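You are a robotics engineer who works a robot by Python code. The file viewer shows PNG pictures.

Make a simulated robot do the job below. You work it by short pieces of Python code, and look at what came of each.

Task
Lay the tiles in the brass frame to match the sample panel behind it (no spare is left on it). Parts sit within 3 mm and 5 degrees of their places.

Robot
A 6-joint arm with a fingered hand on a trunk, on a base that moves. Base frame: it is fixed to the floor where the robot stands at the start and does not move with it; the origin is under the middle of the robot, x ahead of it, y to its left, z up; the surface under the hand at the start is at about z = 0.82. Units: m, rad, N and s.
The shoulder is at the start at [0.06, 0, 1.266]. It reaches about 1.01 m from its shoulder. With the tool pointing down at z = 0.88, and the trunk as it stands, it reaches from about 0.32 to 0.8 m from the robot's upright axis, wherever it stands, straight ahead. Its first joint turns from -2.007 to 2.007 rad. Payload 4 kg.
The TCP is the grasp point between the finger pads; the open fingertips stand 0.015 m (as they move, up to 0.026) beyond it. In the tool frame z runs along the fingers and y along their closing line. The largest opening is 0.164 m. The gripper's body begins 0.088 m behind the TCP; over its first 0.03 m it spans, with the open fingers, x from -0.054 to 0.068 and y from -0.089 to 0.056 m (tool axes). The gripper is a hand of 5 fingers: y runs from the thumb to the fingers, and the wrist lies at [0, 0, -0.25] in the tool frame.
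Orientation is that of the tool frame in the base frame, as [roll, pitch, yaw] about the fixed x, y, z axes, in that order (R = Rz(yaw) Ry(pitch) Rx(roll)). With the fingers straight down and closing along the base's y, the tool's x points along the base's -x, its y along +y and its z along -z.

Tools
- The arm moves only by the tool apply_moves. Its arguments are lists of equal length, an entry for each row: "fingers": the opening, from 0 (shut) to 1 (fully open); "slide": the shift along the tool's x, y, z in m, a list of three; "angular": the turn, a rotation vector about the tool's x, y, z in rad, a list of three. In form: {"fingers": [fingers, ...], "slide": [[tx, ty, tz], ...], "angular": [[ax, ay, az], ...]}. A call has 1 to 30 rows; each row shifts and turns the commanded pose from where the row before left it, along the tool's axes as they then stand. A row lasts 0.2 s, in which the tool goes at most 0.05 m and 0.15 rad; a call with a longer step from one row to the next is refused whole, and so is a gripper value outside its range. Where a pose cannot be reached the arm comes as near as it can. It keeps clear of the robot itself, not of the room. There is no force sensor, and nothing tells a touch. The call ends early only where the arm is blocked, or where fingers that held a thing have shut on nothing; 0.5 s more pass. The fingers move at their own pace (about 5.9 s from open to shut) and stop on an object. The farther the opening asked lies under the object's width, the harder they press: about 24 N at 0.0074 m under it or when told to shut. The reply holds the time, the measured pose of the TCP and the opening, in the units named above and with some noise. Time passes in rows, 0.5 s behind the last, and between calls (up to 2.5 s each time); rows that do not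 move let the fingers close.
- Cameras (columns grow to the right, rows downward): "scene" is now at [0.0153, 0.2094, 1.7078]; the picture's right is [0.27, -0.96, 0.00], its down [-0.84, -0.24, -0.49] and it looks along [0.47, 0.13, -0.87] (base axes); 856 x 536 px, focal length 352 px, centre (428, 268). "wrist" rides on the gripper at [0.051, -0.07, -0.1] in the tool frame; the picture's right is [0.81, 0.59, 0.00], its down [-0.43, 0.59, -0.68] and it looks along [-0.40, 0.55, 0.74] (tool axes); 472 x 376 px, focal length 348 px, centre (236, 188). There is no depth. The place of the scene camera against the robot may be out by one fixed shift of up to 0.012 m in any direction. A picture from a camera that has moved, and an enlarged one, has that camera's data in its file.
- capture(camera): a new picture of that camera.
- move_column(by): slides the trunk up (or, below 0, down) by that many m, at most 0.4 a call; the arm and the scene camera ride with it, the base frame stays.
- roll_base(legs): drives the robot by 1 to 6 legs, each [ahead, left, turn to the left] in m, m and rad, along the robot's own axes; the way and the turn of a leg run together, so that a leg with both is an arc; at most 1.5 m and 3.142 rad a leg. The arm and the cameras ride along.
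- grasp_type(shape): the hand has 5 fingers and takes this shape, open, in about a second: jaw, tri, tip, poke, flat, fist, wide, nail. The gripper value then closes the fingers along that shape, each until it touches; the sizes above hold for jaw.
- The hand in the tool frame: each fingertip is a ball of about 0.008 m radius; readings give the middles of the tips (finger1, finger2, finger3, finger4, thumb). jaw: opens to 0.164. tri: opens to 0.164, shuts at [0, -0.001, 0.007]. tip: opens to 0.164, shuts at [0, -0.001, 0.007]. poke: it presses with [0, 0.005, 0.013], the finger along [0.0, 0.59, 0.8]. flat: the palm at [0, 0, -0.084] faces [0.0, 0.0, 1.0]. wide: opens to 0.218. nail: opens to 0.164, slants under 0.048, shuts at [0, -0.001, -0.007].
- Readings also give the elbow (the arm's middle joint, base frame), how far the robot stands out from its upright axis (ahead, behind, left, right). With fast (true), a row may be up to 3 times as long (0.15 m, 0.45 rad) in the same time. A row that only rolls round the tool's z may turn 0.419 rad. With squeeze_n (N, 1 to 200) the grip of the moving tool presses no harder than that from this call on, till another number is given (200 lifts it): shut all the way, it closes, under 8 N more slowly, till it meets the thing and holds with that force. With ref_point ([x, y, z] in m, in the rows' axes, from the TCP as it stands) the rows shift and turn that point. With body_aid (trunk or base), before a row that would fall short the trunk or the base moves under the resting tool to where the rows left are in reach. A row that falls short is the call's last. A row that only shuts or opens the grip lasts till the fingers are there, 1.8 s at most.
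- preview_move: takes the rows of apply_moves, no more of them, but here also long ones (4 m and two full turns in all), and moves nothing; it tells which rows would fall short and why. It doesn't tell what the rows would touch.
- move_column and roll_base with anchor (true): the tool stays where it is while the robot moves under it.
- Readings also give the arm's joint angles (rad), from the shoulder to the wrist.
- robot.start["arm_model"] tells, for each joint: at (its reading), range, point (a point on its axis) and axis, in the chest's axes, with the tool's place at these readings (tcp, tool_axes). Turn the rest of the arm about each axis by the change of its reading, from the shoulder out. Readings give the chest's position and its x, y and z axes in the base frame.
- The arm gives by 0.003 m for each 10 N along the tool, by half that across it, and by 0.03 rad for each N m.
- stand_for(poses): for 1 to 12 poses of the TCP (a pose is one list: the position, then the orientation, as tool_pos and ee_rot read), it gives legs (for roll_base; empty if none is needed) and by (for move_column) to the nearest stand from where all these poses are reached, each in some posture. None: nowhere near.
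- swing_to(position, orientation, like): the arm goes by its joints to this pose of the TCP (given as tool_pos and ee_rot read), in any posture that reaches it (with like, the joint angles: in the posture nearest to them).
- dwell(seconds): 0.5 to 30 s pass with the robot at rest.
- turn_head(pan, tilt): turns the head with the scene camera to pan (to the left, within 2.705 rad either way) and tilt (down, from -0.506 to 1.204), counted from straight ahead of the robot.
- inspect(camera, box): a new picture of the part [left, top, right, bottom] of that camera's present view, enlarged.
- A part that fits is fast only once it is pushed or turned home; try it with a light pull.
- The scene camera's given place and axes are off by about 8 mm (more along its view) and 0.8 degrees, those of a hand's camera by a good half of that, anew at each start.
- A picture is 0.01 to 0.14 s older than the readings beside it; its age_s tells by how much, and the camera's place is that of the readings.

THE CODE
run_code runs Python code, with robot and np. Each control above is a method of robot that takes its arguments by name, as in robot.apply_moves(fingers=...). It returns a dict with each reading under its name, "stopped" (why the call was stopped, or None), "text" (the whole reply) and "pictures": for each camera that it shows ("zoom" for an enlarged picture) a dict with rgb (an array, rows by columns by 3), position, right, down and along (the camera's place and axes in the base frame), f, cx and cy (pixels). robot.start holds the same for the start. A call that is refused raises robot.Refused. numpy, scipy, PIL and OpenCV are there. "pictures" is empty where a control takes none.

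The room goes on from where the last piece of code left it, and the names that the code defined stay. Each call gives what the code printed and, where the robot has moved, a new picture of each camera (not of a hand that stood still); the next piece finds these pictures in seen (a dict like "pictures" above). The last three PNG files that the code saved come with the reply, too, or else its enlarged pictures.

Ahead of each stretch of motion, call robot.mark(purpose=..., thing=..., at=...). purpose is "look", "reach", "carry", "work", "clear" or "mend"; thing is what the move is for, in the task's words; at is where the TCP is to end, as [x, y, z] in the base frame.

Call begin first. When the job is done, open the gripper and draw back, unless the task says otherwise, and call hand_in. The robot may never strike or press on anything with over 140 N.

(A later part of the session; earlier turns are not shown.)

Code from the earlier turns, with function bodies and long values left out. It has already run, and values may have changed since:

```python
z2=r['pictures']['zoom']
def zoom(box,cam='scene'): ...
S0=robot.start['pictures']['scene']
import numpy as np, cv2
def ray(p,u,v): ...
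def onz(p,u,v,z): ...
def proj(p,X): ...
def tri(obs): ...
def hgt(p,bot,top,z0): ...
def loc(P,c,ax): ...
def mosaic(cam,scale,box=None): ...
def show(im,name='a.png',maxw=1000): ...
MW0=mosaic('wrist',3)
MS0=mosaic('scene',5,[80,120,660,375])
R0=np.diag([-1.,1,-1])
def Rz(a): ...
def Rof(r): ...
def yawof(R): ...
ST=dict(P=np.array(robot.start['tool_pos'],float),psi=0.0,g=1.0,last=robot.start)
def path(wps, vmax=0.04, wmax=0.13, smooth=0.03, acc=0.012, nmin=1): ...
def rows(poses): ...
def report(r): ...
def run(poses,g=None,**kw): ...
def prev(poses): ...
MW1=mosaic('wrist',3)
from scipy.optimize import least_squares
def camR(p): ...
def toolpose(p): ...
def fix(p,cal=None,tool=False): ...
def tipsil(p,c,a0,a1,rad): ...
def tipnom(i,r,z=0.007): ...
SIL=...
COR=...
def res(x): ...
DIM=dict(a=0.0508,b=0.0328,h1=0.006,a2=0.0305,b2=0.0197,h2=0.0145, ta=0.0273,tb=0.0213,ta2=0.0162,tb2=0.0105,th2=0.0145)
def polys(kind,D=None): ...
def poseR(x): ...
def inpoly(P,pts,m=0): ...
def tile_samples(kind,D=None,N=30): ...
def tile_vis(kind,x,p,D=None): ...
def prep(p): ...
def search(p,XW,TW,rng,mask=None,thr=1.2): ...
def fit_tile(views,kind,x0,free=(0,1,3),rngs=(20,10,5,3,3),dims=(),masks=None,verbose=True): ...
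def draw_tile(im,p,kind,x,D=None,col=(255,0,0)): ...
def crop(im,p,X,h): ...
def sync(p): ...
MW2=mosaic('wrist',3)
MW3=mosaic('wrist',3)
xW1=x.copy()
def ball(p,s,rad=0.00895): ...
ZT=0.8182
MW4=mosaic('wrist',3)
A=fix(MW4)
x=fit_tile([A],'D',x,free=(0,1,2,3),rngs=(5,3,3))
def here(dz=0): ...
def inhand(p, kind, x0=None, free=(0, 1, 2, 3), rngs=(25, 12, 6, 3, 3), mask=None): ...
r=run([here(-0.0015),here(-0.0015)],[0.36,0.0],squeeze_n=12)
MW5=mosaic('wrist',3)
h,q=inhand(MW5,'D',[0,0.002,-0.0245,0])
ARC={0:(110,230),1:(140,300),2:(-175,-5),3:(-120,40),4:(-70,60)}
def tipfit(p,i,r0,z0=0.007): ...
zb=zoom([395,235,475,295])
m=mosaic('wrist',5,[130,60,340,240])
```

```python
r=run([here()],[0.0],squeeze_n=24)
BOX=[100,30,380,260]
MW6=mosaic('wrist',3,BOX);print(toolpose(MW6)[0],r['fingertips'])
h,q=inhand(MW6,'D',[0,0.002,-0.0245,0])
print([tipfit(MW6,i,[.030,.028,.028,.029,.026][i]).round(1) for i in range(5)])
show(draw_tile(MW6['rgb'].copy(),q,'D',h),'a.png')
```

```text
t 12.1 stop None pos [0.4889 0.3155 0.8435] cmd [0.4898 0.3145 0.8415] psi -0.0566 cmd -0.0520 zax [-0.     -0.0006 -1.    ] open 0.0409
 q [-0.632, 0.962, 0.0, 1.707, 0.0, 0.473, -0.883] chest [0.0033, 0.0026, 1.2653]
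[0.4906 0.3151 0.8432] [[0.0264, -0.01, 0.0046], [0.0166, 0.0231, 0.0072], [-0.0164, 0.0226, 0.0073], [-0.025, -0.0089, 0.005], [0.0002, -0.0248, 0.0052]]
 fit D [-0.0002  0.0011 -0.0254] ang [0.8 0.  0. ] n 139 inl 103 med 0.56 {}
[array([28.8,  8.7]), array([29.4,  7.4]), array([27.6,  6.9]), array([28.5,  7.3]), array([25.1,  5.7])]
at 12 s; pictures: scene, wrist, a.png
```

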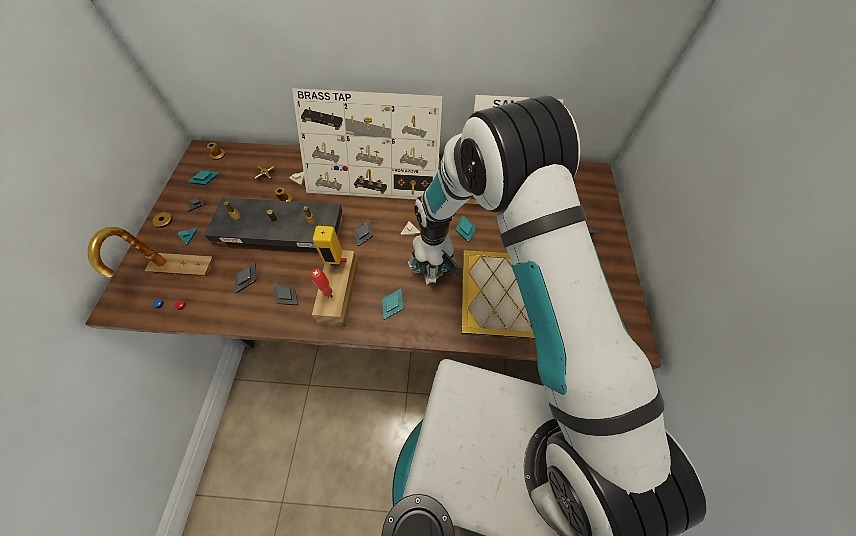

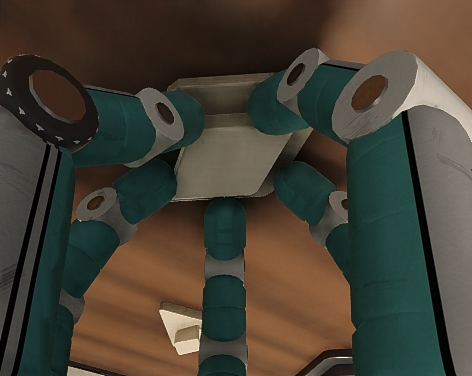

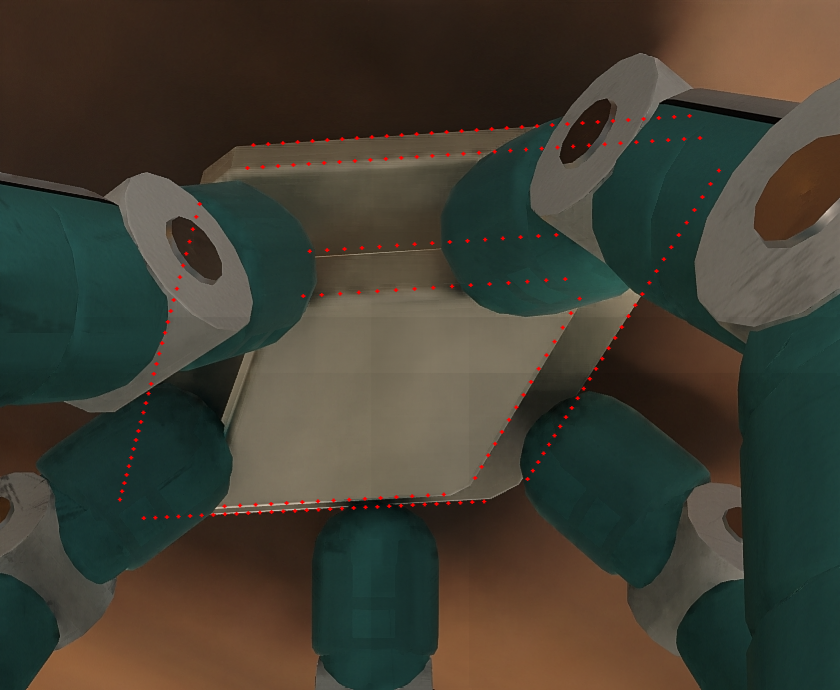

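```python
print(fit_tile([q],'D',h,free=(0,1,2,3,4,5),rngs=(8,5,3,3)))
p0=np.array(here());p1=p0.copy();p1[:3]+=Rz(ST['psi'])@[-0.0002,-0.0035,-0.0008]
robot.mark(purpose='mend',thing='white diamond tile',at=[float(v) for v in p1[:3]])
r=run([p0,p1,p1,p1],[0.32,0.32,0.32,0.0],squeeze_n=12)
MW7=mosaic('wrist',3,BOX);print(toolpose(MW7)[0],r['fingertips'])
h,q=inhand(MW7,'D',[0,0.004,-0.0245,0])
print([tipfit(MW7,i,[.028,.028,.028,.028,.022][i]).round(1) for i in range(5)])
h6=fit_tile([q],'D',h,free=(0,1,2,3,4,5),rngs=(8,5,3,3))
show(draw_tile(MW7['rgb'].copy(),q,'D',h),'a.png')
```

```text
fit D [-0.0003  0.0004 -0.0245] ang [ 0.08 -1.7  -0.58] n 145 inl 122 med 0.27 {}
[-0.0003  0.0004 -0.0245  0.0014 -0.0298 -0.0102]
t 15.5 stop None pos [0.4902 0.311  0.8429] cmd [0.4894 0.311  0.8407] psi -0.0526 cmd -0.0520 zax [ 0.0031  0.0014 -1.    ] open 0.035
 q [-0.627, 0.958, 0.0, 1.714, 0.003, 0.466, -0.894] chest [0.0031, 0.0024, 1.2653]
[0.4896 0.3114 0.8436] [[0.0221, -0.0089, 0.0047], [0.0192, 0.0271, 0.0069], [-0.0178, 0.0247, 0.0067], [-0.0192, -0.008, 0.0046], [-0.0002, -0.0202, 0.0051]]
 fit D [-0.0009  0.006  -0.0256] ang [0.49 0.   0.  ] n 138 inl 99 med 0.56 {}
[array([22.5, 11. ]), array([33.4,  7.3]), array([33.2,  9.3]), array([23.2,  7.7]), array([20.7,  5.9])]
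 fit D [-0.0008  0.0048 -0.0239] ang [-0.45 -1.45 -1.31] n 132 inl 95 med 0.52 {}
at 16 s; pictures: scene, wrist, a.png
```

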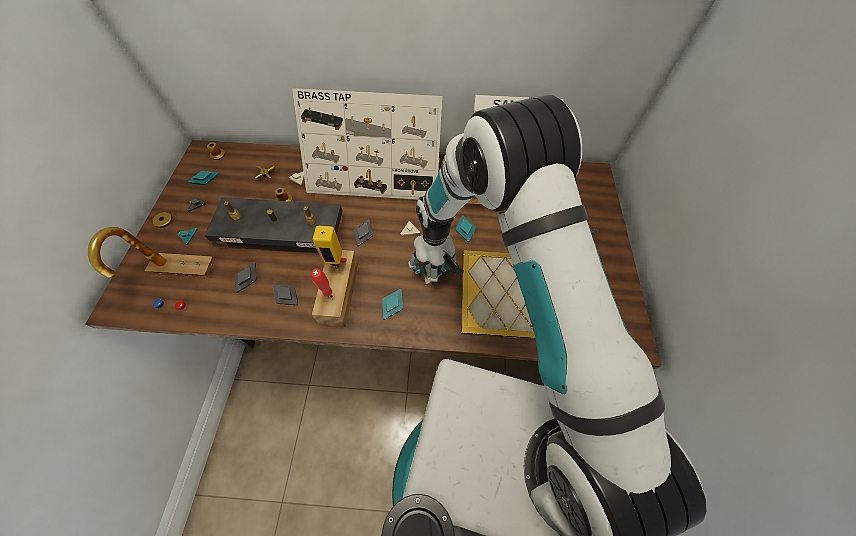

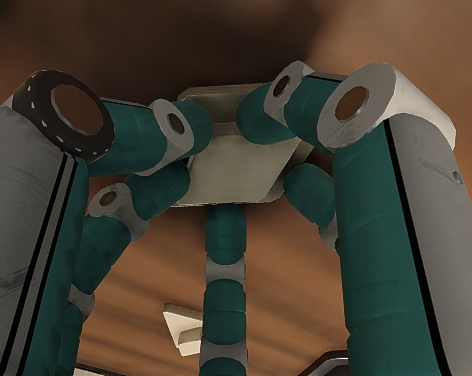

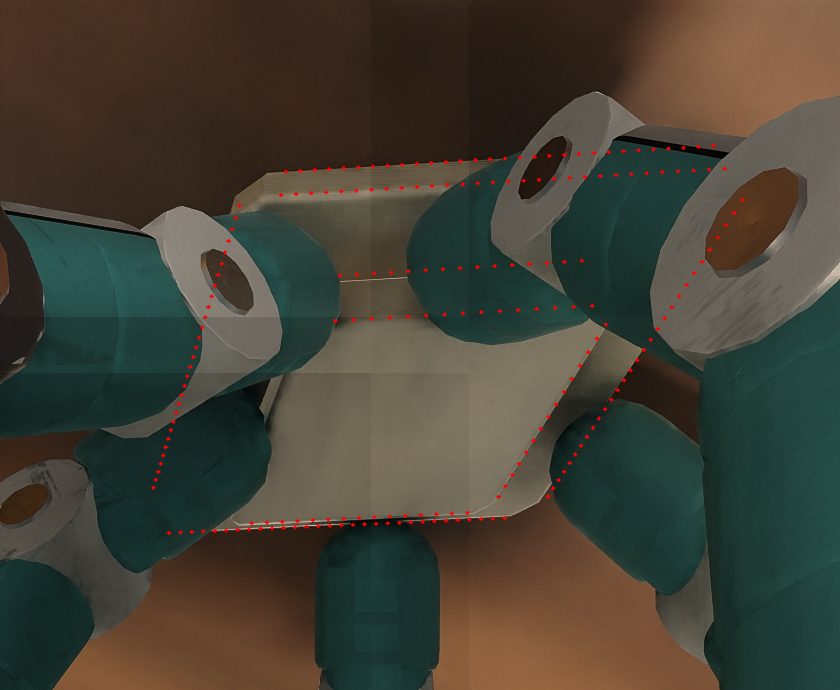

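```python
zs=zoom([390,235,480,295])
xs=fit_tile([zs],'D',[0.487,0.331,ZT,-0.055],rngs=(15,8,4,3,3))
im=draw_tile(zs['rgb'].copy(),zs,'D',xs);show(cv2.resize(im[150:460,200:620],None,fx=2.5,fy=2.5,interpolation=cv2.INTER_CUBIC),'a.png',1100)
print(zs['f'])
def res2(x):
    cal=x[:6];e=[]
    for p,i,k,s in SIL:
        q=fix(p,cal,True);C=tipnom(i,[0.0379+x[7],0.0897+x[7]][k])
        e+=[(np.linalg.norm(np.cross(C-q['position'],ray(q,u,v)[1]))-x[6])/0.0006 for u,v in s]
    for (p,u,v),(u1,v1) in COR:
        o,d=ray(fix(p,cal),u,v);o1,d1=ray(fix(MW1,cal),u1,v1);n=np.cross(d,d1);e.append((o-o1)@n/np.linalg.norm(n)/0.0005)
    return np.r_[e,cal[:3]/0.006,cal[3:]/0.007]
s2=least_squares(res2,np.r_[np.zeros(6),0.008,0],x_scale=0.001,loss='soft_l1');print(s2.x*1000,np.sqrt(np.diag(np.linalg.inv(s2.jac.T@s2.jac)))*1000,np.std(s2.fun))
c=crop(MS0['rgb'],MS0,onz(S0,425,245,1.1),260);show(cv2.resize(c,None,fx=2,fy=2,interpolation=cv2.INTER_CUBIC),'b.png',1100)
```

```text
fit D [0.4872 0.3284 0.8182] ang [-2.71  0.    0.  ] n 134 inl 102 med 0.62 {}
3143.8
[ 0.2978  7.3992  6.5185  9.3531 -1.0598 -4.7092  9.0619  0.633 ] [0.2672 0.3404 0.4933 1.5589 1.184  1.23   0.1314 0.2688] 0.48284097550967164
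at 16 s; pictures: a.png, b.png
```

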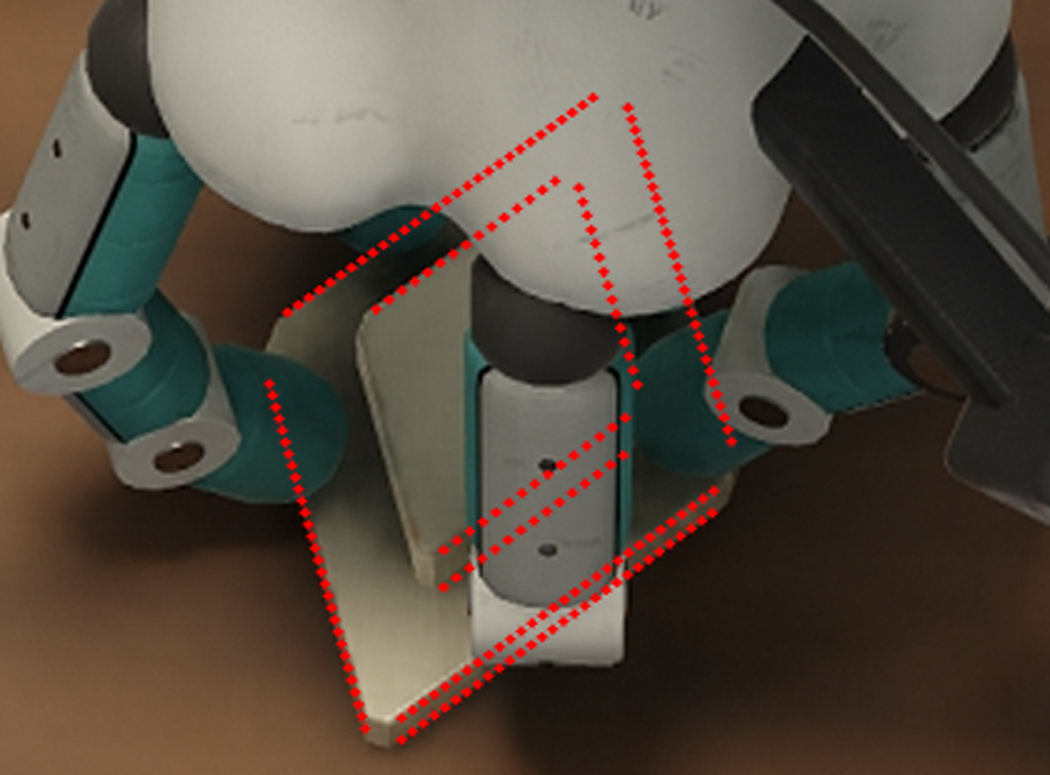

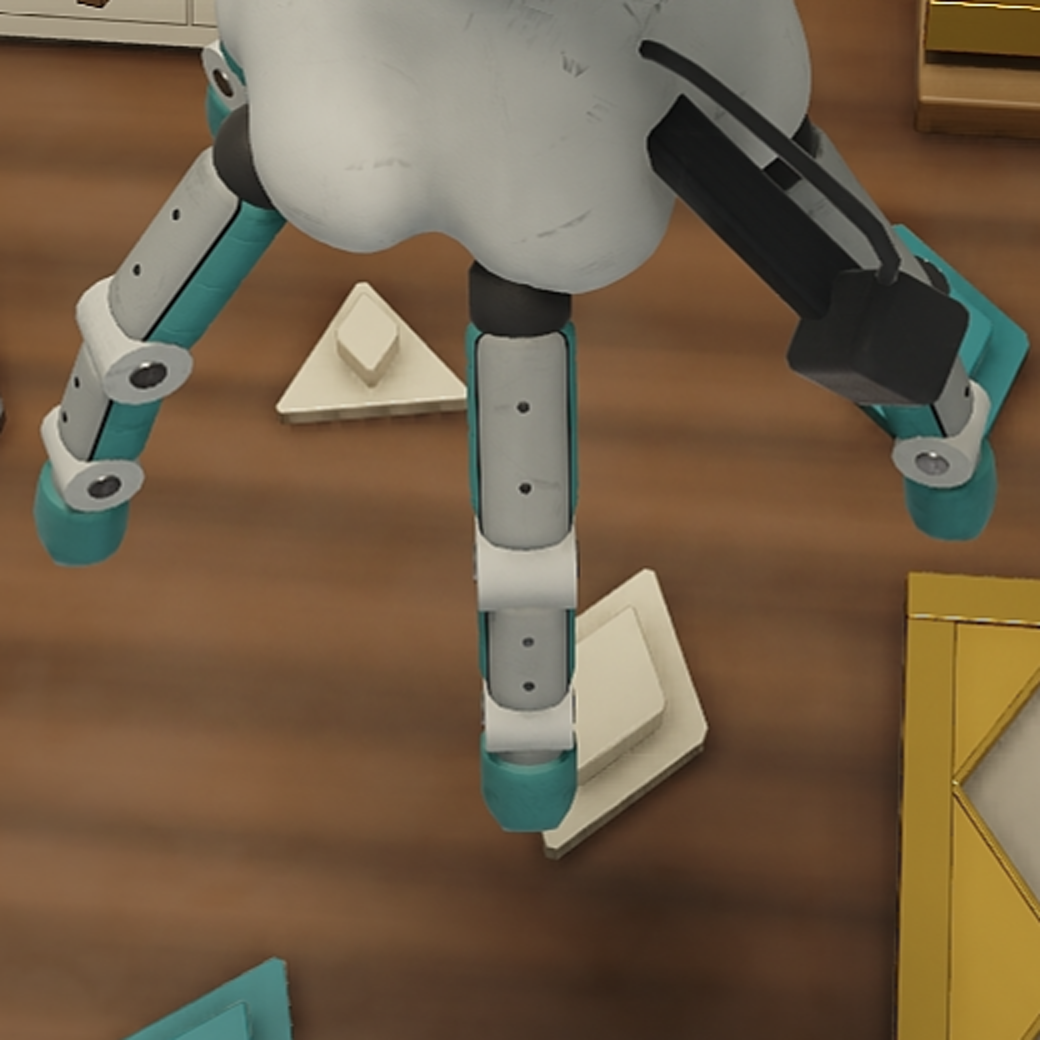

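```python
p0=np.array(here());p1=p0.copy();p1[:3]+=Rz(ST['psi'])@[-0.0007,0.0012,0.0038]
robot.mark(purpose='mend',thing='white diamond tile',at=[float(v) for v in p1[:3]])
r=run([p0,p1,p1,p1],[0.32,0.32,0.32,0.0],squeeze_n=10)
MW8=mosaic('wrist',3,BOX);print(toolpose(MW8)[0],r['fingertips'])
h,q=inhand(MW8,'D',[0,0.004,-0.0265,0])
print([tipfit(MW8,i,[.028,.028,.028,.028,.022][i]).round(1) for i in range(5)])
h6=fit_tile([q],'D',h,free=(0,1,2,3,4,5),rngs=(8,5,3,3))
show(draw_tile(MW8['rgb'].copy(),q,'D',h),'a.png')
```

```text
t 19.7 stop None pos [0.4882 0.314  0.8484] cmd [0.4888 0.3122 0.8445] psi -0.0556 cmd -0.0520 zax [ 0.0009 -0.0016 -1.    ] open 0.0281
 q [-0.63, 0.948, 0.0, 1.717, -0.003, 0.475, -0.883] chest [0.0007, 0.0028, 1.2668]
[0.4905 0.3124 0.8483] [[0.0164, -0.009, 0.0057], [0.0126, 0.018, 0.0048], [-0.0134, 0.018, 0.006], [-0.0178, -0.0096, 0.0052], [-0.0004, -0.0141, 0.0039]]
 fit D [ 0.0034  0.0032 -0.0278] ang [-0.55  0.    0.  ] n 113 inl 87 med 0.65 {}
[array([27. ,  7.3]), array([23.3,  5.5]), array([24.2,  6.5]), array([25.6,  5.3]), array([15.7,  3.8])]
 fit D [ 0.0036  0.0034 -0.0289] ang [-0.7  -1.02  0.3 ] n 124 inl 87 med 0.60 {}
at 20 s; pictures: scene, wrist, a.png
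```

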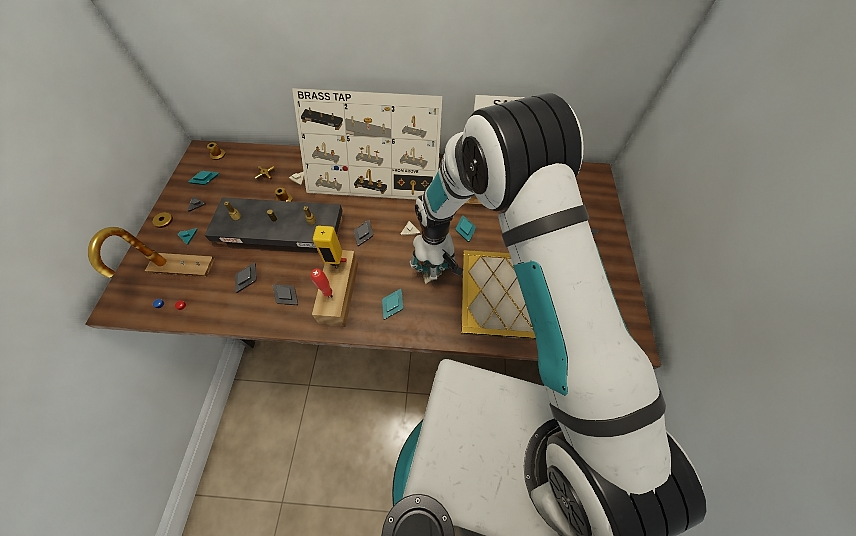

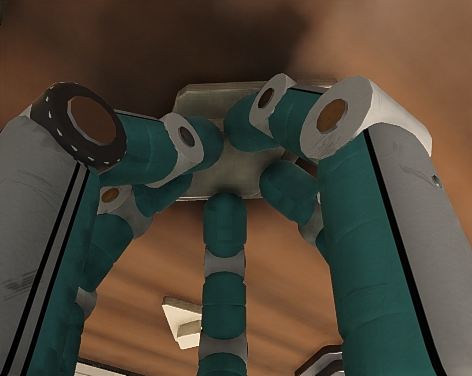

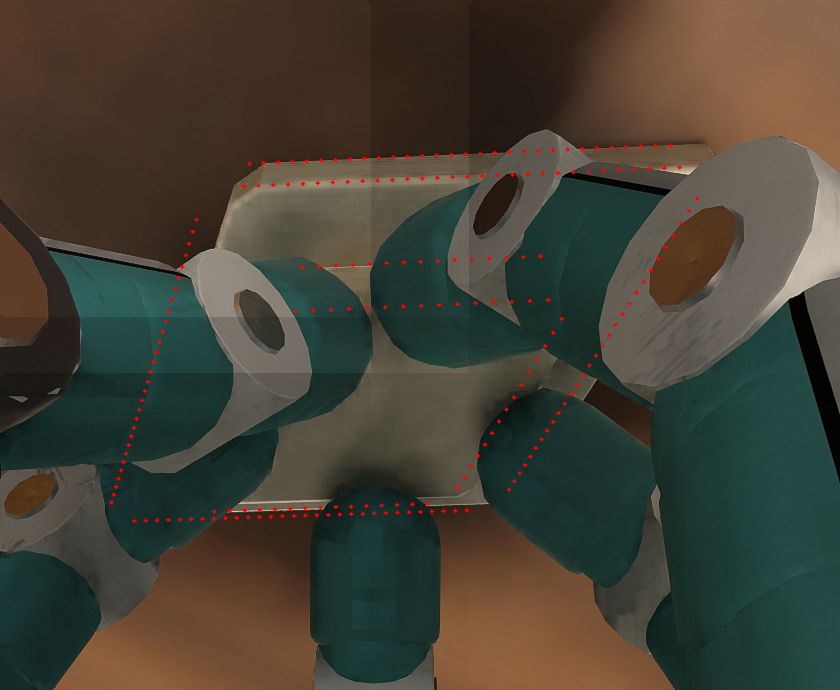

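```python
robot.mark(purpose='carry',thing='white diamond tile',at=[0.408,0.158,0.852])
r=run([here(0.003),here(0.007),here(0.012),here(0.018),here(0.022)],0.0)
MW9=mosaic('wrist',3,BOX);print(toolpose(MW9)[0],r['fingertips'])
h,q=inhand(MW9,'D',[0,0.004,-0.030,0],rngs=(15,8,4,3))
h6=fit_tile([q],'D',h,free=(0,1,2,3,4,5),rngs=(8,5,3,3))
show(draw_tile(MW9['rgb'].copy(),q,'D',h),'a.png')
```

```text
t 21.1 stop None pos [0.4889 0.3128 0.8657] cmd [0.4888 0.3122 0.8665] psi -0.0566 cmd -0.0520 zax [ 0.0008 -0.0036 -1.    ] open 0.0273
 q [-0.63, 0.902, 0.0, 1.742, -0.005, 0.497, -0.88] chest [0.0024, 0.0027, 1.2651]
[0.4904 0.3121 0.8667] [[0.0165, -0.0091, 0.005], [0.0123, 0.0185, 0.0064], [-0.0129, 0.0187, 0.0064], [-0.0171, -0.0085, 0.0049], [-0.0003, -0.0143, 0.0032]]
 fit D [-0.0012  0.0027 -0.0277] ang [0.21 0.   0.  ] n 95 inl 69 med 0.62 {}
 fit D [-0.001   0.0024 -0.0276] ang [-0.73 -1.16 -1.26] n 104 inl 73 med 0.32 {}
at 21 s; pictures: scene, wrist, a.png
```

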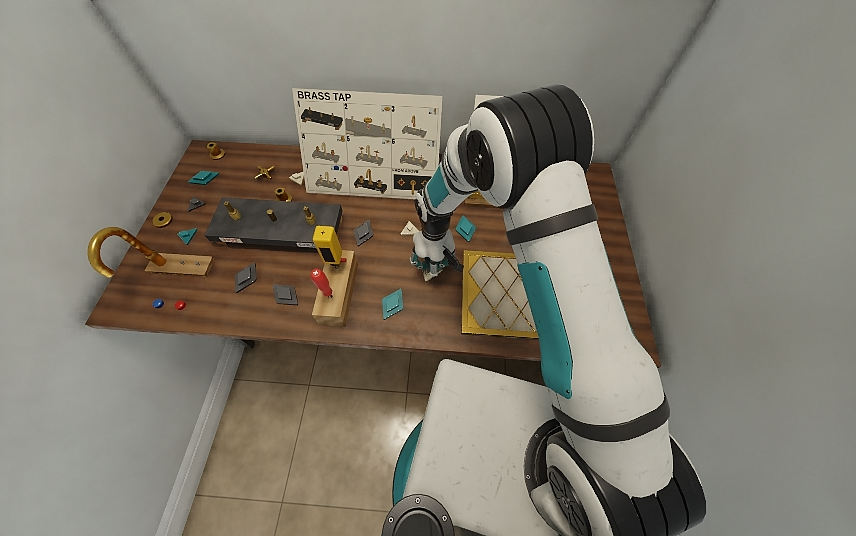

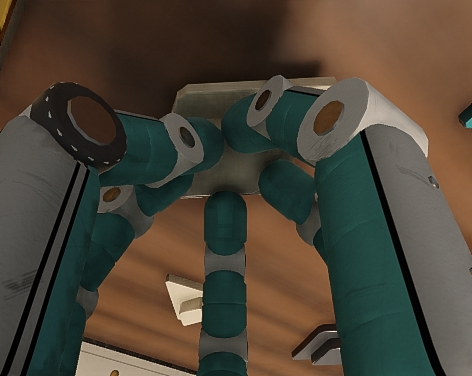

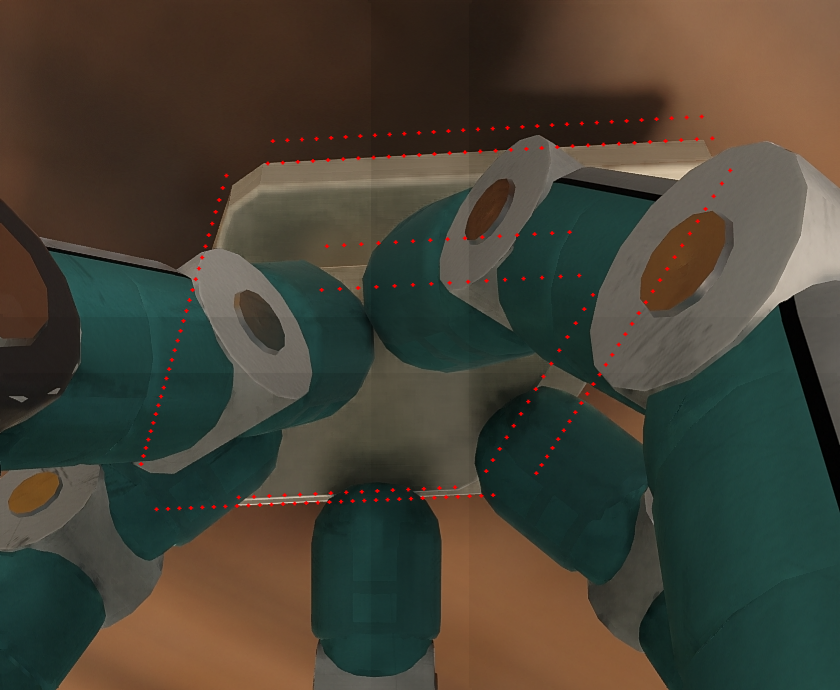

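```python
DIM.update(ca=0.0021,cb=0.0017,tc=0.002)
def chamfer(P,c):
    out=[]
    for i in range(len(P)):
        for j in (i-1,(i+1)%len(P)):
            e=P[j]-P[i];out.append(P[i]+e/np.linalg.norm(e)*c[i])
    return np.array(out)
def tile_samples(kind,D=None,N=40):
    D=D or DIM
    P,B,h1,h2=polys(kind,D);X=[];T=[];Nn=[];lab=[]
    def seg(A,C,z,n,m,l):
        L=np.linalg.norm(C-A);e=(C-A)/L;t=np.linspace(m,L-m,n)
        X.append(np.c_[A+e*t[:,None],np.full(n,z)]);T.append(np.tile([*e,0],(n,1)));Nn.append(np.tile([e[1],-e[0],0],(n,1)));lab.append(np.full(n,l))
    for l,(Q,z,n) in enumerate([(P,0,N),(P,h1,N),(B,h1,N//2),(B,h2,N//2)]):
        for i in range(len(Q)): seg(Q[i],Q[(i+1)%len(Q)],z,n,0.004 if l<2 else 0.003,l*10+i)
    c=[D['ca']/0.843,D['cb']/0.538]*2 if kind=='D' else [D['ca']/0.843,D['tc']/0.87,D['tc']/0.87]
    Q=chamfer(P,c)
    for l,z in ((0,0),(1,h1)):
        for i in range(len(P)): seg(Q[2*i],Q[2*i+1],z,6 if (kind=='D' and i%2) else 3,0.0007,l*10+5+i)
    return np.concatenate(X),np.concatenate(T),np.concatenate(Nn),np.concatenate(lab)
def grads(p,sig=1.5):
    k='g%g'%sig
    if k not in p:
        im=cv2.GaussianBlur(prep(p),(0,0),sig);gx=cv2.Sobel(im,-1,1,0)/8;gy=cv2.Sobel(im,-1,0,1)/8
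        a=(gx*gx).sum(2);b=(gx*gy).sum(2);c=(gy*gy).sum(2);m=np.sqrt(a+c);w=np.minimum(m/2.5,1)/(a+c+1e-6)
        p[k]=((a-c)*w,2*b*w,np.minimum(m/2.5,1))
    return p[k]
def coarse(p,kind,x0,d=(0.005,0.005,0.002,0.05),st=(0.0005,0.0005,0.001,0.017),mask=None,sig=1.5):
    x0=np.r_[x0,np.zeros(6-len(x0))];C2,S2,M=grads(p,sig);H,W=M.shape
    X,T,_,lab=tile_samples(kind);w=tile_vis(kind,x0,p);k=w>0;X,T,w=X[k],T[k],w[k]
    ax=[np.arange(-d[i],d[i]+1e-9,st[i]) for i in range(4)];G=np.stack(np.meshgrid(*ax[:3],indexing='ij'),-1).reshape(-1,3);best=(-1,None)
    for dy in ax[3]:
        x=x0.copy();x[3]+=dy;R=poseR(x);XW=X@R.T+x[:3];t=proj(p,XW+T@R.T*0.001)-proj(p,XW);an=2*(np.arctan2(t[:,1],t[:,0])+np.pi/2)
        uv=proj(p,XW[None]+G[:,None]);u=np.clip(uv[...,0].astype(int),0,W-1);v=np.clip(uv[...,1].astype(int),0,H-1)
        sc=np.maximum(C2[v,u]*np.cos(an)+S2[v,u]*np.sin(an)-0.93*M[v,u],0)/0.07*((u>0)&(u<W-1)&(v>0)&(v<H-1))
        if mask is not None: sc*=mask[v,u]==0
        sc=sc@w;i=np.argmax(sc)
        if sc[i]>best[0]: x[:3]+=G[i];best=(sc[i],x)
    return best[1]
def tealmask(p,d=7):
    im=p['rgb'].astype(float);f=(im[...,1]-im[...,0])/(im[...,1]+im[...,0]+10)
    return cv2.dilate((cv2.GaussianBlur(f,(0,0),1)>0.15).astype(np.uint8),np.ones((d,d),np.uint8))
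def handcam(p):
    q=fix(p,tool=True)
    for k in ('position','right','down','along'): q[k]=R0@q[k]
    return q
def inhand(p,kind,x0,mask=None,d=(0.004,0.004,0.003,0.05)):
    q=handcam(p);x=coarse(q,kind,x0,d=d,mask=mask)
    x=fit_tile([q],kind,x,free=(0,1,2,3),rngs=(6,4,3),masks=[mask])
    x6=fit_tile([q],kind,x,free=(0,1,2,3,4,5),rngs=(8,6,4,3,3),masks=[mask])
    return x,x6,q
# refine sizes on the three clear close views, each with its own pose
for p,x0 in [(MW2,[0.4907,0.3143,0.8185,-0.058]),(MW3,[0.4901,0.3154,0.8182,-0.057]),(MW4,[0.4911,0.3139,0.8188,-0.057])]:
    x,D=fit_tile([fix(p)],'D',x0,free=(0,1,2,3),rngs=(6,4,3),dims=('b','h1','a2','b2','h2','ca','cb'),masks=[tealmask(p)])
ims=[]
for p in (MW5,MW7,MW8,MW9):
    h,h6,q=inhand(p,'D',[0,0.003,-0.028,0],tealmask(p),d=(0.004,0.004,0.004,0.035));ims.append(draw_tile(p['rgb'].copy(),q,'D',h6))
show(ims[2],'a.png');show(ims[3],'b.png')
```

```text
fit D [0.4906 0.3141 0.8191] ang [-3.32  0.    0.  ] n 248 inl 242 med 0.09 {'b': np.float64(32.35), 'h1': np.float64(5.68), 'a2': np.float64(29.14), 'b2': np.float64(18.58), 'h2': np.float64(16.49), 'ca': np.float64(2.43), 'cb': np.float64(1.6)}
 fit D [0.49   0.3152 0.8186] ang [-3.26  0.    0.  ] n 250 inl 245 med 0.11 {'b': np.float64(32.33), 'h1': np.float64(5.77), 'a2': np.float64(29.31), 'b2': np.float64(18.67), 'h2': np.float64(16.43), 'ca': np.float64(2.44), 'cb': np.float64(1.61)}
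 fit D [0.4908 0.3137 0.8195] ang [-3.26  0.    0.  ] n 205 inl 198 med 0.09 {'b': np.float64(32.31), 'h1': np.float64(5.68), 'a2': np.float64(30.18), 'b2': np.float64(19.23), 'h2': np.float64(15.6), 'ca': np.float64(0.66), 'cb': np.float64(1.59)}
 fit D [-0.0002  0.0005 -0.025 ] ang [0.6 0.  0. ] n 158 inl 138 med 0.51 {}
 fit D [-0.0003  0.     -0.0243] ang [ 0.15 -0.98 -0.23] n 163 inl 148 med 0.25 {}
 fit D [-0.0008  0.0061 -0.0258] ang [0.77 0.   0.  ] n 140 inl 98 med 0.52 {}
 fit D [-0.0008  0.0047 -0.0237] ang [-0.32 -1.51 -0.92] n 131 inl 109 med 0.43 {}
 fit D [ 0.0014  0.0057 -0.03  ] ang [-0.63  0.    0.  ] n 138 inl 126 med 0.34 {}
 fit D [ 0.0014  0.0057 -0.03  ] ang [-0.47  0.17  0.22] n 139 inl 126 med 0.29 {}
 fit D [ 0.0029  0.0065 -0.0333] ang [0.05 0.   0.  ] n 127 inl 112 med 0.25 {}
 fit D [ 0.0026  0.0062 -0.0328] ang [-0.59 -1.39 -0.64] n 128 inl 120 med 0.15 {}
at 21 s; pictures: a.png, b.png
```

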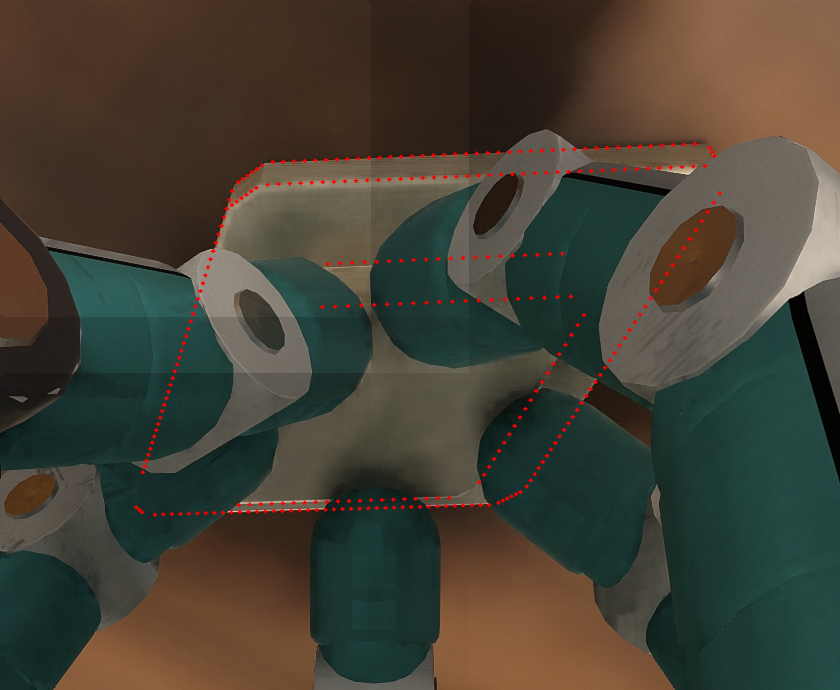

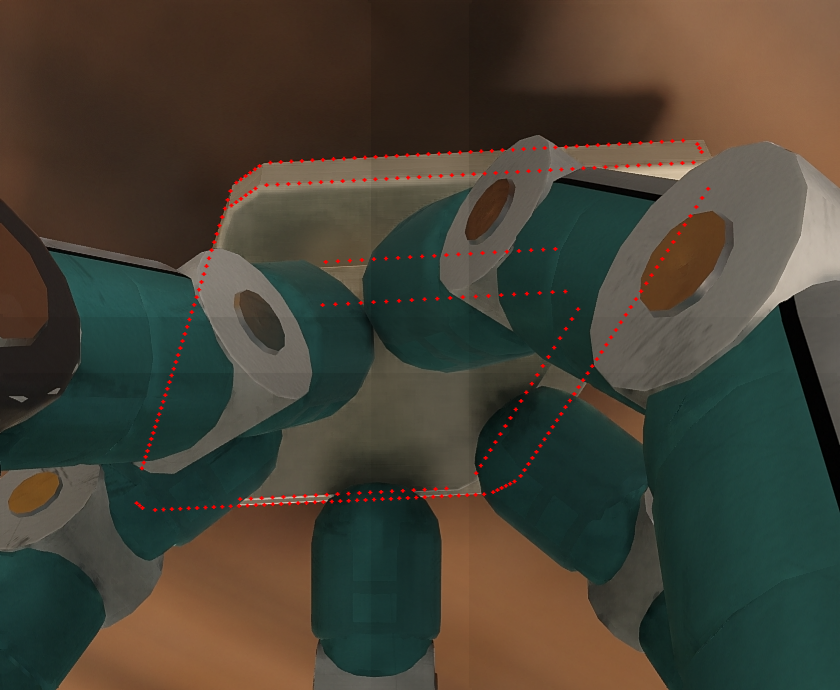

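```python
DIM.update(b=0.03233,h1=0.0057,a2=0.0295,b2=0.0188,h2=0.0163,ca=0.0024,cb=0.0016)
FD=dict(A=0.0552,B=0.0353,w=0.0025,hf=0.006,hr=0.010,hb=0.012,ox=0.125,oy=0.1205,ix=0.1105,iy=0.106)
def frame_samples(D=None,n=14):
    D=D or FD;A,B=D['A'],D['B'];X=[];T=[];Nn=[];lab=[]
    def seg(P,Q,z,nn,l,n,m):
        L=np.linalg.norm(Q-P);e=(Q-P)/L;t=np.linspace(m,L-m,n)
        X.append(np.c_[P+e*t[:,None],np.full(n,z)]);T.append(np.tile([*e,0],(n,1)));Nn.append(np.tile([*nn,0],(n,1)));lab.append(np.full(n,l))
    for i in range(-2,2):
        for j in range(-3,4):
            if (i+j)%2: continue
            for dj in (-1,1):
                if abs(j+dj)>3: continue
                P=np.array([i*A,j*B]);Q=np.array([(i+1)*A,(j+dj)*B]);e=(Q-P)/np.linalg.norm(Q-P)
                for s in (-1,1):
                    nn=s*np.array([e[1],-e[0]])
                    if max(abs(j),abs(j+dj))==3 and nn[1]*j>0: continue
                    o=nn*D['w']/2;seg(P+o,Q+o,D['hr'],nn,0,n,0.008);seg(P+o,Q+o,D['hf'],nn,1,n,0.008)
    for s in (-1,1):
        for z,l in ((D['hb'],2),(0,3)):
            seg(np.array([s*D['ox'],-D['oy']]),np.array([s*D['ox'],D['oy']]),z,[s,0],l,30,0.004)
            seg(np.array([-D['ox'],s*D['oy']]),np.array([D['ox'],s*D['oy']]),z,[0,s],l,30,0.004)
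        for z,l in ((D['hb'],4),(D['hf'],5)):
            for j in (-2,0): seg(np.array([s*D['ix'],j*B]),np.array([s*D['ix'],(j+2)*B]),z,[-s,0],l,n,0.008)
    return np.concatenate(X),np.concatenate(T),np.concatenate(Nn),np.concatenate(lab)
def frame_vis(x,p,D=None):
    X,T,Nn,lab=frame_samples(D);c=poseR(x).T@(p['position']-x[:3]);V=c-X;V/=np.linalg.norm(V,axis=1)[:,None];f=(V*Nn).sum(1)
    return np.where(lab%2==0,f<=0,f>0)*np.where(lab==3,0.3,1.0)
def fit_frame(views,x0,free=(0,1,3),rngs=(10,5,3,3),dims=(),masks=None,verbose=True):
    x=np.r_[x0,np.zeros(6-len(x0))].astype(float);D=dict(FD);free=list(free);masks=masks or [None]*len(views)
    for rng in rngs:
        X,T,_,lab=frame_samples(D);R=poseR(x);obs=[]
        for p,m in zip(views,masks):
            w=frame_vis(x,p,D);e,n,ok=search(p,X@R.T+x[:3],T@R.T,rng,m);ok&=w>0;obs.append((p,e[ok],n[ok],ok,w[ok]))
        def f(v):
            y=x.copy();y[free]=v[:len(free)];DD=dict(D);DD.update(zip(dims,v[len(free):]))
            XX=(frame_samples(DD)[0] if dims else X)@poseR(y).T+y[:3]
            return np.concatenate([((proj(p,XX[ok])-e)*n).sum(1)*w for p,e,n,ok,w in obs]+[[(DD[k]-FD[k])*100 for k in dims]])
        so=least_squares(f,np.r_[x[free],[D[k] for k in dims]],loss='cauchy',f_scale=max(rng/5,0.7),x_scale=0.001)
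        x[free]=so.x[:len(free)];D.update(zip(dims,so.x[len(free):]))
    if verbose: print(' frame',x[:3],'ang',np.degrees(x[3:]).round(2),'n',len(so.fun),'inl',int((np.abs(so.fun)<1.2).sum()),'med %.2f'%np.median(np.abs(so.fun)),{k:round(float(D[k])*1000,2) for k in dims})
    return (x,D) if dims else x
def draw_frame(im,p,x,D=None,col=(0,0,255)):
    X=frame_samples(D)[0];w=frame_vis(x,p,D);XW=X[w>0]@poseR(x).T+x[:3];XW=XW[(XW-p['position'])@p['along']>0.02]
    for u,v in proj(p,XW): cv2.circle(im,(int((u-0.5)*16),int((v-0.5)*16)),20,col,-1,cv2.LINE_AA,4)
    return im
def yellow(p):
    q={k:v for k,v in p.items() if k!='sm' and not k.startswith('g')};im=cv2.GaussianBlur(p['rgb'].astype(np.float32),(0,0),0.8)
    y=((im[...,0]+im[...,1])/2-im[...,2])/((im[...,0]+im[...,1])/2+im[...,2]+8)*120
    q['sm']=np.dstack([y,y,y]);return q
xf=fit_frame([yellow(z2)],[0.4723,0.1112,0.82,0.197])
xf,D=fit_frame([yellow(z2)],xf,dims=('A','B','w','ox','oy','ix','hb'),rngs=(5,3,3))
show(draw_frame(z2['rgb'].copy(),z2,xf,D),'a.png')
# all loose tiles in the start scene picture
TS={};im=MS0['rgb'].copy()
for n,(k,x,y) in dict(T1=('D',.6216,1.1558),T2=('D',.358,.4025),T3=('D',.6075,-.0712),G1=('D',.3237,.8318),G2=('D',.3013,.6932),G3=('D',.5558,.5643),W1=('D',.5084,.3308),W2=('D',.7022,.0704),g1=('T',.5135,1.115),g2=('T',.7372,-.095),t1=('T',.4016,1.0723),w1=('T',.7067,.8533),w2=('T',.6042,.433)).items():
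    c=coarse(MS0,k,[x,y,ZT,0],d=(0.01,0.01,0,np.pi/2 if k=='D' else np.pi),st=(0.001,0.001,1,0.04))
    print(n,end='');TS[n]=fit_tile([MS0],k,c,rngs=(6,4,3));draw_tile(im,MS0,k,TS[n])
show(np.vstack([np.hstack([crop(im,MS0,TS[n][:3],90) for n in row]) for row in (list(TS)[:5],list(TS)[5:10],list(TS)[8:])]),'b.png')
A0=fix(MW0);TW={}
for n in ('W1','w2','G3','T2'):
    k='D' if n[0].isupper() else 'T';c=coarse(A0,k,TS[n]+[0.003,-0.013,0,0,0,0],d=(0.008,0.008,0,0.05));print(n,end='');TW[n]=fit_tile([A0],k,c,rngs=(6,4,3));print(TW[n]-TS[n])
c=coarse(A0,'D',[0.675,0.255,ZT,0.4],d=(0.015,0.015,0,0.5),st=(0.001,0.001,1,0.03));TW['T4']=fit_tile([A0],'D',c,rngs=(6,4,3))
print('frame corner',onz(A0,138*1.416,48*1.416,ZT+0.012),onz(z2,179,50,ZT+0.012))
```

```text
frame [0.473  0.1107 0.82  ] ang [11.5  0.   0. ] n 736 inl 660 med 0.46 {}
 frame [0.473  0.1107 0.82  ] ang [11.54  0.    0.  ] n 725 inl 717 med 0.21 {'A': 55.67, 'B': 35.52, 'w': 2.6, 'ox': 126.02, 'oy': 121.35, 'ix': 110.19, 'hb': 11.24}
T1 fit D [0.6217 1.1584 0.8182] ang [-49.79   0.     0.  ] n 354 inl 319 med 0.34 {}
T2 fit D [0.3574 0.4036 0.8182] ang [-9.86  0.    0.  ] n 287 inl 253 med 0.26 {}
T3 fit D [ 0.6091 -0.073   0.8182] ang [-38.35   0.     0.  ] n 284 inl 275 med 0.30 {}
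G1 fit D [0.3217 0.8306 0.8182] ang [-1.25  0.    0.  ] n 384 inl 338 med 0.55 {}
G2 fit D [0.3033 0.6987 0.8182] ang [67.65  0.    0.  ] n 297 inl 270 med 0.30 {}
G3 fit D [0.5565 0.5635 0.8182] ang [0.58 0.   0.  ] n 279 inl 276 med 0.27 {}
W1 fit D [0.5079 0.33   0.8182] ang [-1.34  0.    0.  ] n 272 inl 210 med 0.29 {}
W2 fit D [0.7036 0.069  0.8182] ang [87.08  0.    0.  ] n 325 inl 325 med 0.25 {}
g1 fit T [0.518  1.1176 0.8182] ang [-73.21   0.     0.  ] n 245 inl 203 med 0.38 {}
g2 fit T [ 0.7431 -0.0955  0.8182] ang [61.38  0.    0.  ] n 274 inl 273 med 0.20 {}
t1 fit T [0.4045 1.0726 0.8182] ang [-27.98   0.     0.  ] n 233 inl 204 med 0.30 {}
w1 fit T [0.7106 0.8552 0.8182] ang [-18.75   0.     0.  ] n 240 inl 156 med 0.58 {}
w2 fit T [0.61   0.4322 0.8182] ang [21.41  0.    0.  ] n 280 inl 234 med 0.22 {}
W1 fit D [0.5094 0.318  0.8182] ang [-1.5  0.   0. ] n 298 inl 290 med 0.18 {}
[ 0.0014 -0.012   0.     -0.0028  0.      0.    ]
w2 fit T [0.6102 0.4187 0.8182] ang [21.83  0.    0.  ] n 235 inl 218 med 0.17 {}
[ 0.0002 -0.0134  0.      0.0074  0.      0.    ]
G3 fit D [0.5567 0.5475 0.8182] ang [0.71 0.   0.  ] n 306 inl 267 med 0.23 {}
[ 0.0002 -0.016   0.      0.0023  0.      0.    ]
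T2 fit D [0.36   0.3897 0.8182] ang [-9.38  0.    0.  ] n 188 inl 185 med 0.34 {}
[ 0.0027 -0.0139  0.      0.0083  0.      0.    ]
 fit D [0.6613 0.255  0.8182] ang [23.5  0.   0. ] n 215 inl 192 med 0.52 {}
frame corner [0.5731 0.2427 0.8302] [0.5722 0.2542 0.8302]
at 21 s; pictures: a.png, b.png
```

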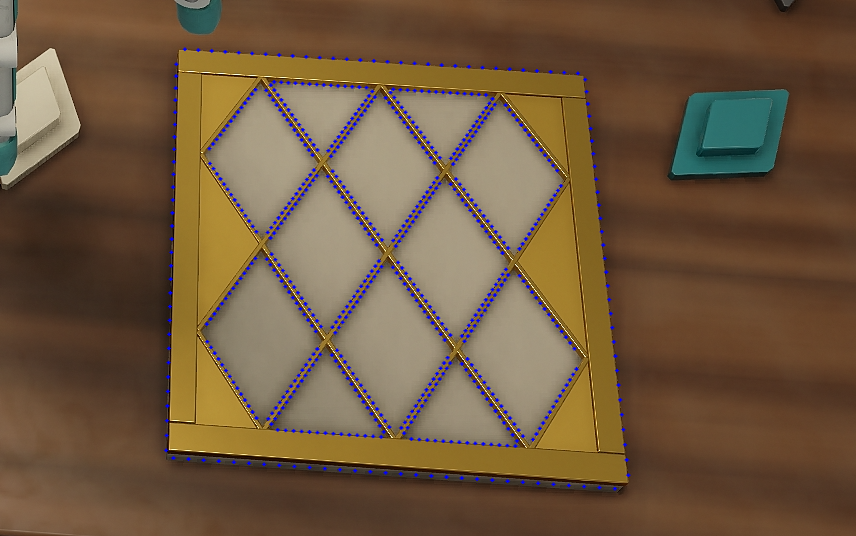

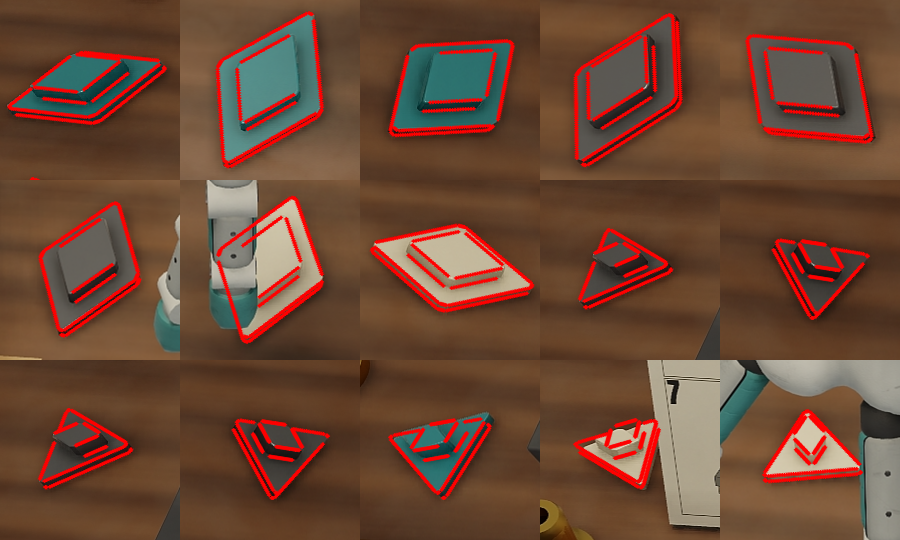

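```python
FD.update(A=0.0556,B=0.0355,w=0.0026,ox=0.126,oy=0.1213,ix=0.1108)
XF=np.array([0.4750,0.1003,ZT,np.radians(11.7),0,0])
def cell(i,j,x=None):
    x=XF if x is None else x
    a=i*FD['A'] if abs(i)<2 else np.sign(i)*(2*FD['A']-(DIM['a']-DIM['ta']))
    return x[:3]+poseR(x)@[a,j*FD['B'],FD['hf']]
c=cell(-1,2)-Rz(XF[3])@[0.002,0.0055,0];print(c)
robot.mark(purpose='carry',thing='white diamond tile',at=[c[0],c[1],0.855])
P=ST['P']
r=run(path([[P[0]-0.003,P[1]-0.006,0.888,ST['psi']],[c[0]+0.003,c[1]+0.006,0.888,XF[3]],[c[0],c[1],0.869,XF[3]]],vmax=0.03,acc=0.007),0.0)
MW10=mosaic('wrist',3);print(toolpose(MW10)[0],r['fingertips'])
show(MW10,'a.png',1416)
```

```text
[0.4053 0.1528 0.8242]
t 23.6 stop None pos [0.4036 0.1552 0.8692] cmd [0.4053 0.1528 0.869 ] psi 0.1976 cmd 0.2042 zax [-0.0034 -0.0033 -1.    ] open 0.0273
 q [-0.421, 0.709, 0.0, 2.236, -0.002, 0.199, -1.349] chest [0.0019, 0.0007, 1.2666]
[0.4056 0.1533 0.8683] [[0.0165, -0.0091, 0.005], [0.0123, 0.0185, 0.0064], [-0.0129, 0.0187, 0.0064], [-0.0171, -0.0085, 0.0049], [-0.0003, -0.0143, 0.0032]]
at 24 s; pictures: scene, wrist, a.png
```

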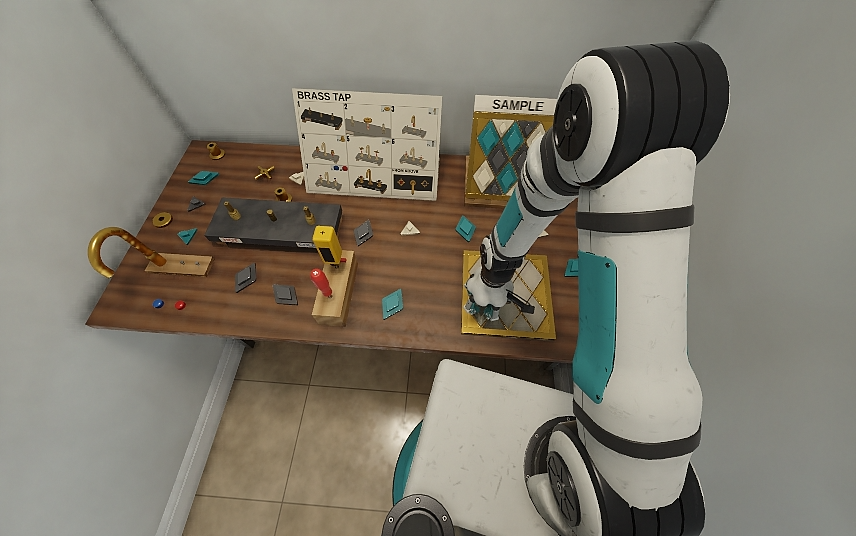

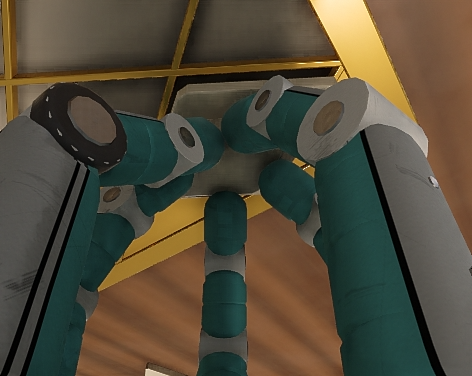

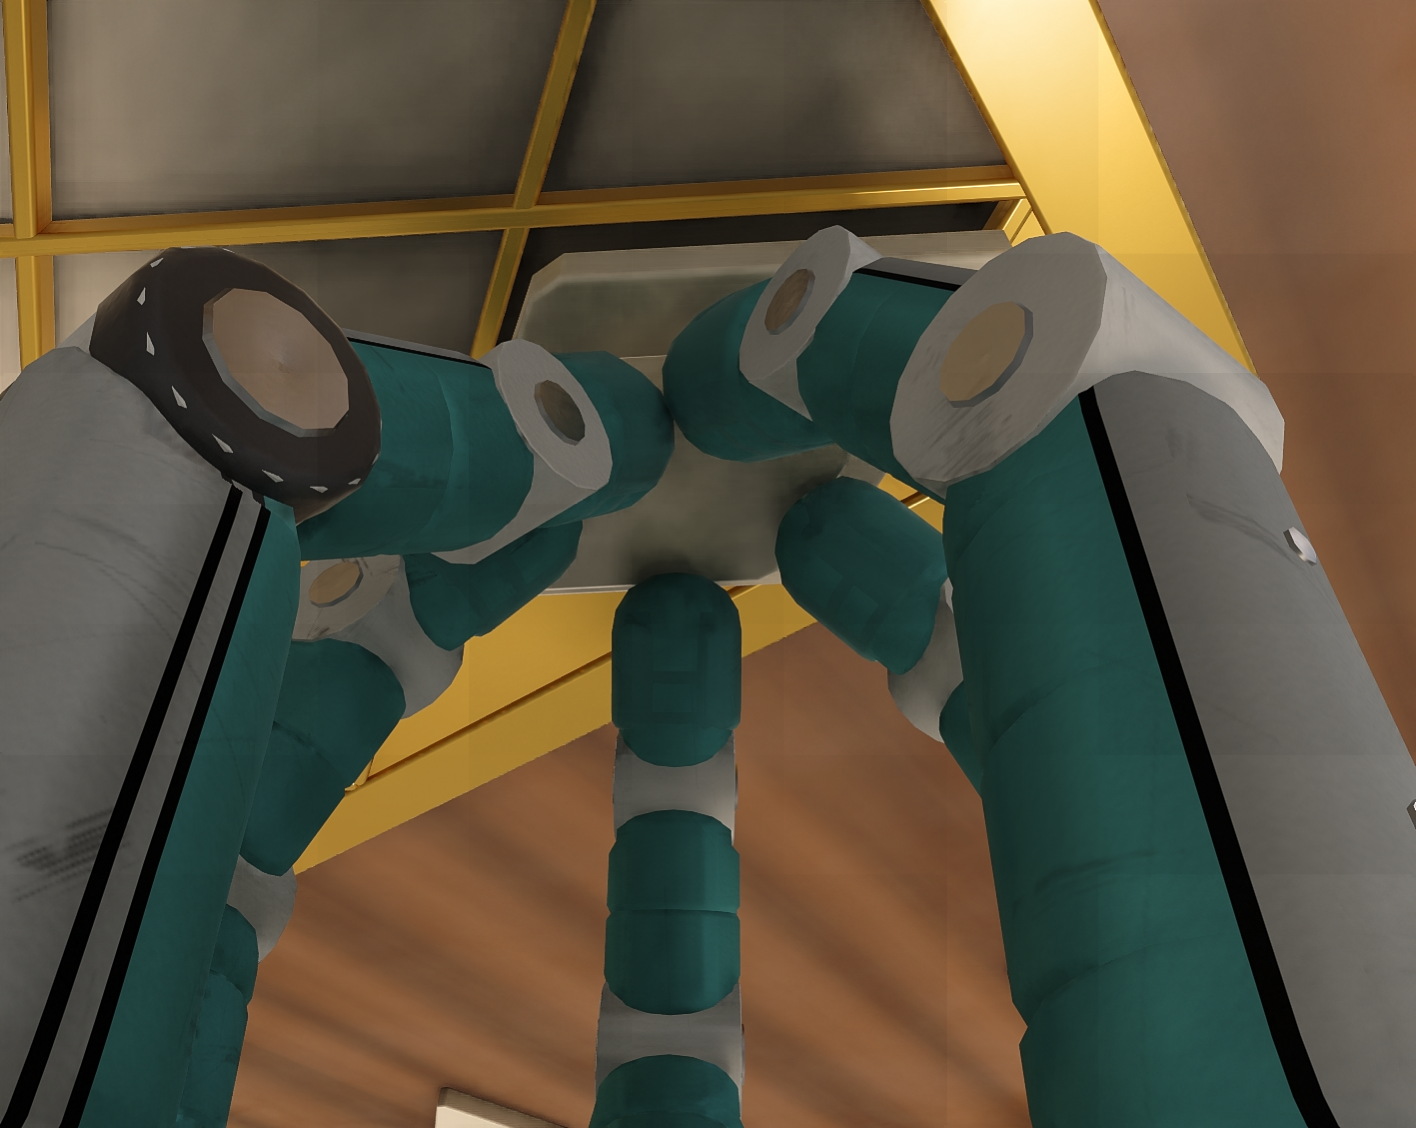

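```python
zs=zoom([455,92,575,182]);show(zs,'a.png');ZSAMPLE=zs
A=fix(MW10);mk=tealmask(MW10);Y=yellow(A)
xf=fit_frame([Y],XF,rngs=(20,12,6,4),masks=[mk])
xf1,D=fit_frame([Y],xf,free=(0,1,2,3),dims=('w','hr','ox','oy','ix','hb'),rngs=(12,8,5,3,3),masks=[mk])
xf2,D2=fit_frame([Y],xf1,free=(0,1,2,3,4,5),dims=('w','hr','ox','oy','ix','hb'),rngs=(12,8,5,3,3),masks=[mk])
h,h6,q=inhand(MW10,'D',[0.002,0.0055,-0.031,0],mk,d=(0.002,0.002,0.002,0.02))
im=draw_frame(MW10['rgb'].copy(),A,xf2,D2);draw_tile(im,q,'D',h6);show(im[:900],'b.png',1416)
zc=zoom([445,270,535,345]);show(zc,'c.png')
```

```text
frame [0.4771 0.101  0.8182] ang [10.96  0.    0.  ] n 107 inl 43 med 1.65 {}
 frame [0.4756 0.1008 0.8217] ang [11.49  0.    0.  ] n 128 inl 111 med 0.20 {'w': 3.24, 'hr': 9.57, 'ox': 125.24, 'oy': 119.04, 'ix': 109.6, 'hb': 10.32}
 frame [0.4759 0.1007 0.8213] ang [11.33 -0.69 -0.12] n 133 inl 110 med 0.19 {'w': 3.24, 'hr': 9.61, 'ox': 125.91, 'oy': 120.32, 'ix': 110.8, 'hb': 10.9}
 fit D [ 0.0026  0.0063 -0.0327] ang [0.09 0.   0.  ] n 125 inl 107 med 0.37 {}
 fit D [ 0.0013  0.0054 -0.0311] ang [-0.26 -2.91  1.23] n 116 inl 105 med 0.28 {}
at 24 s; pictures: a.png, b.png, c.png
```

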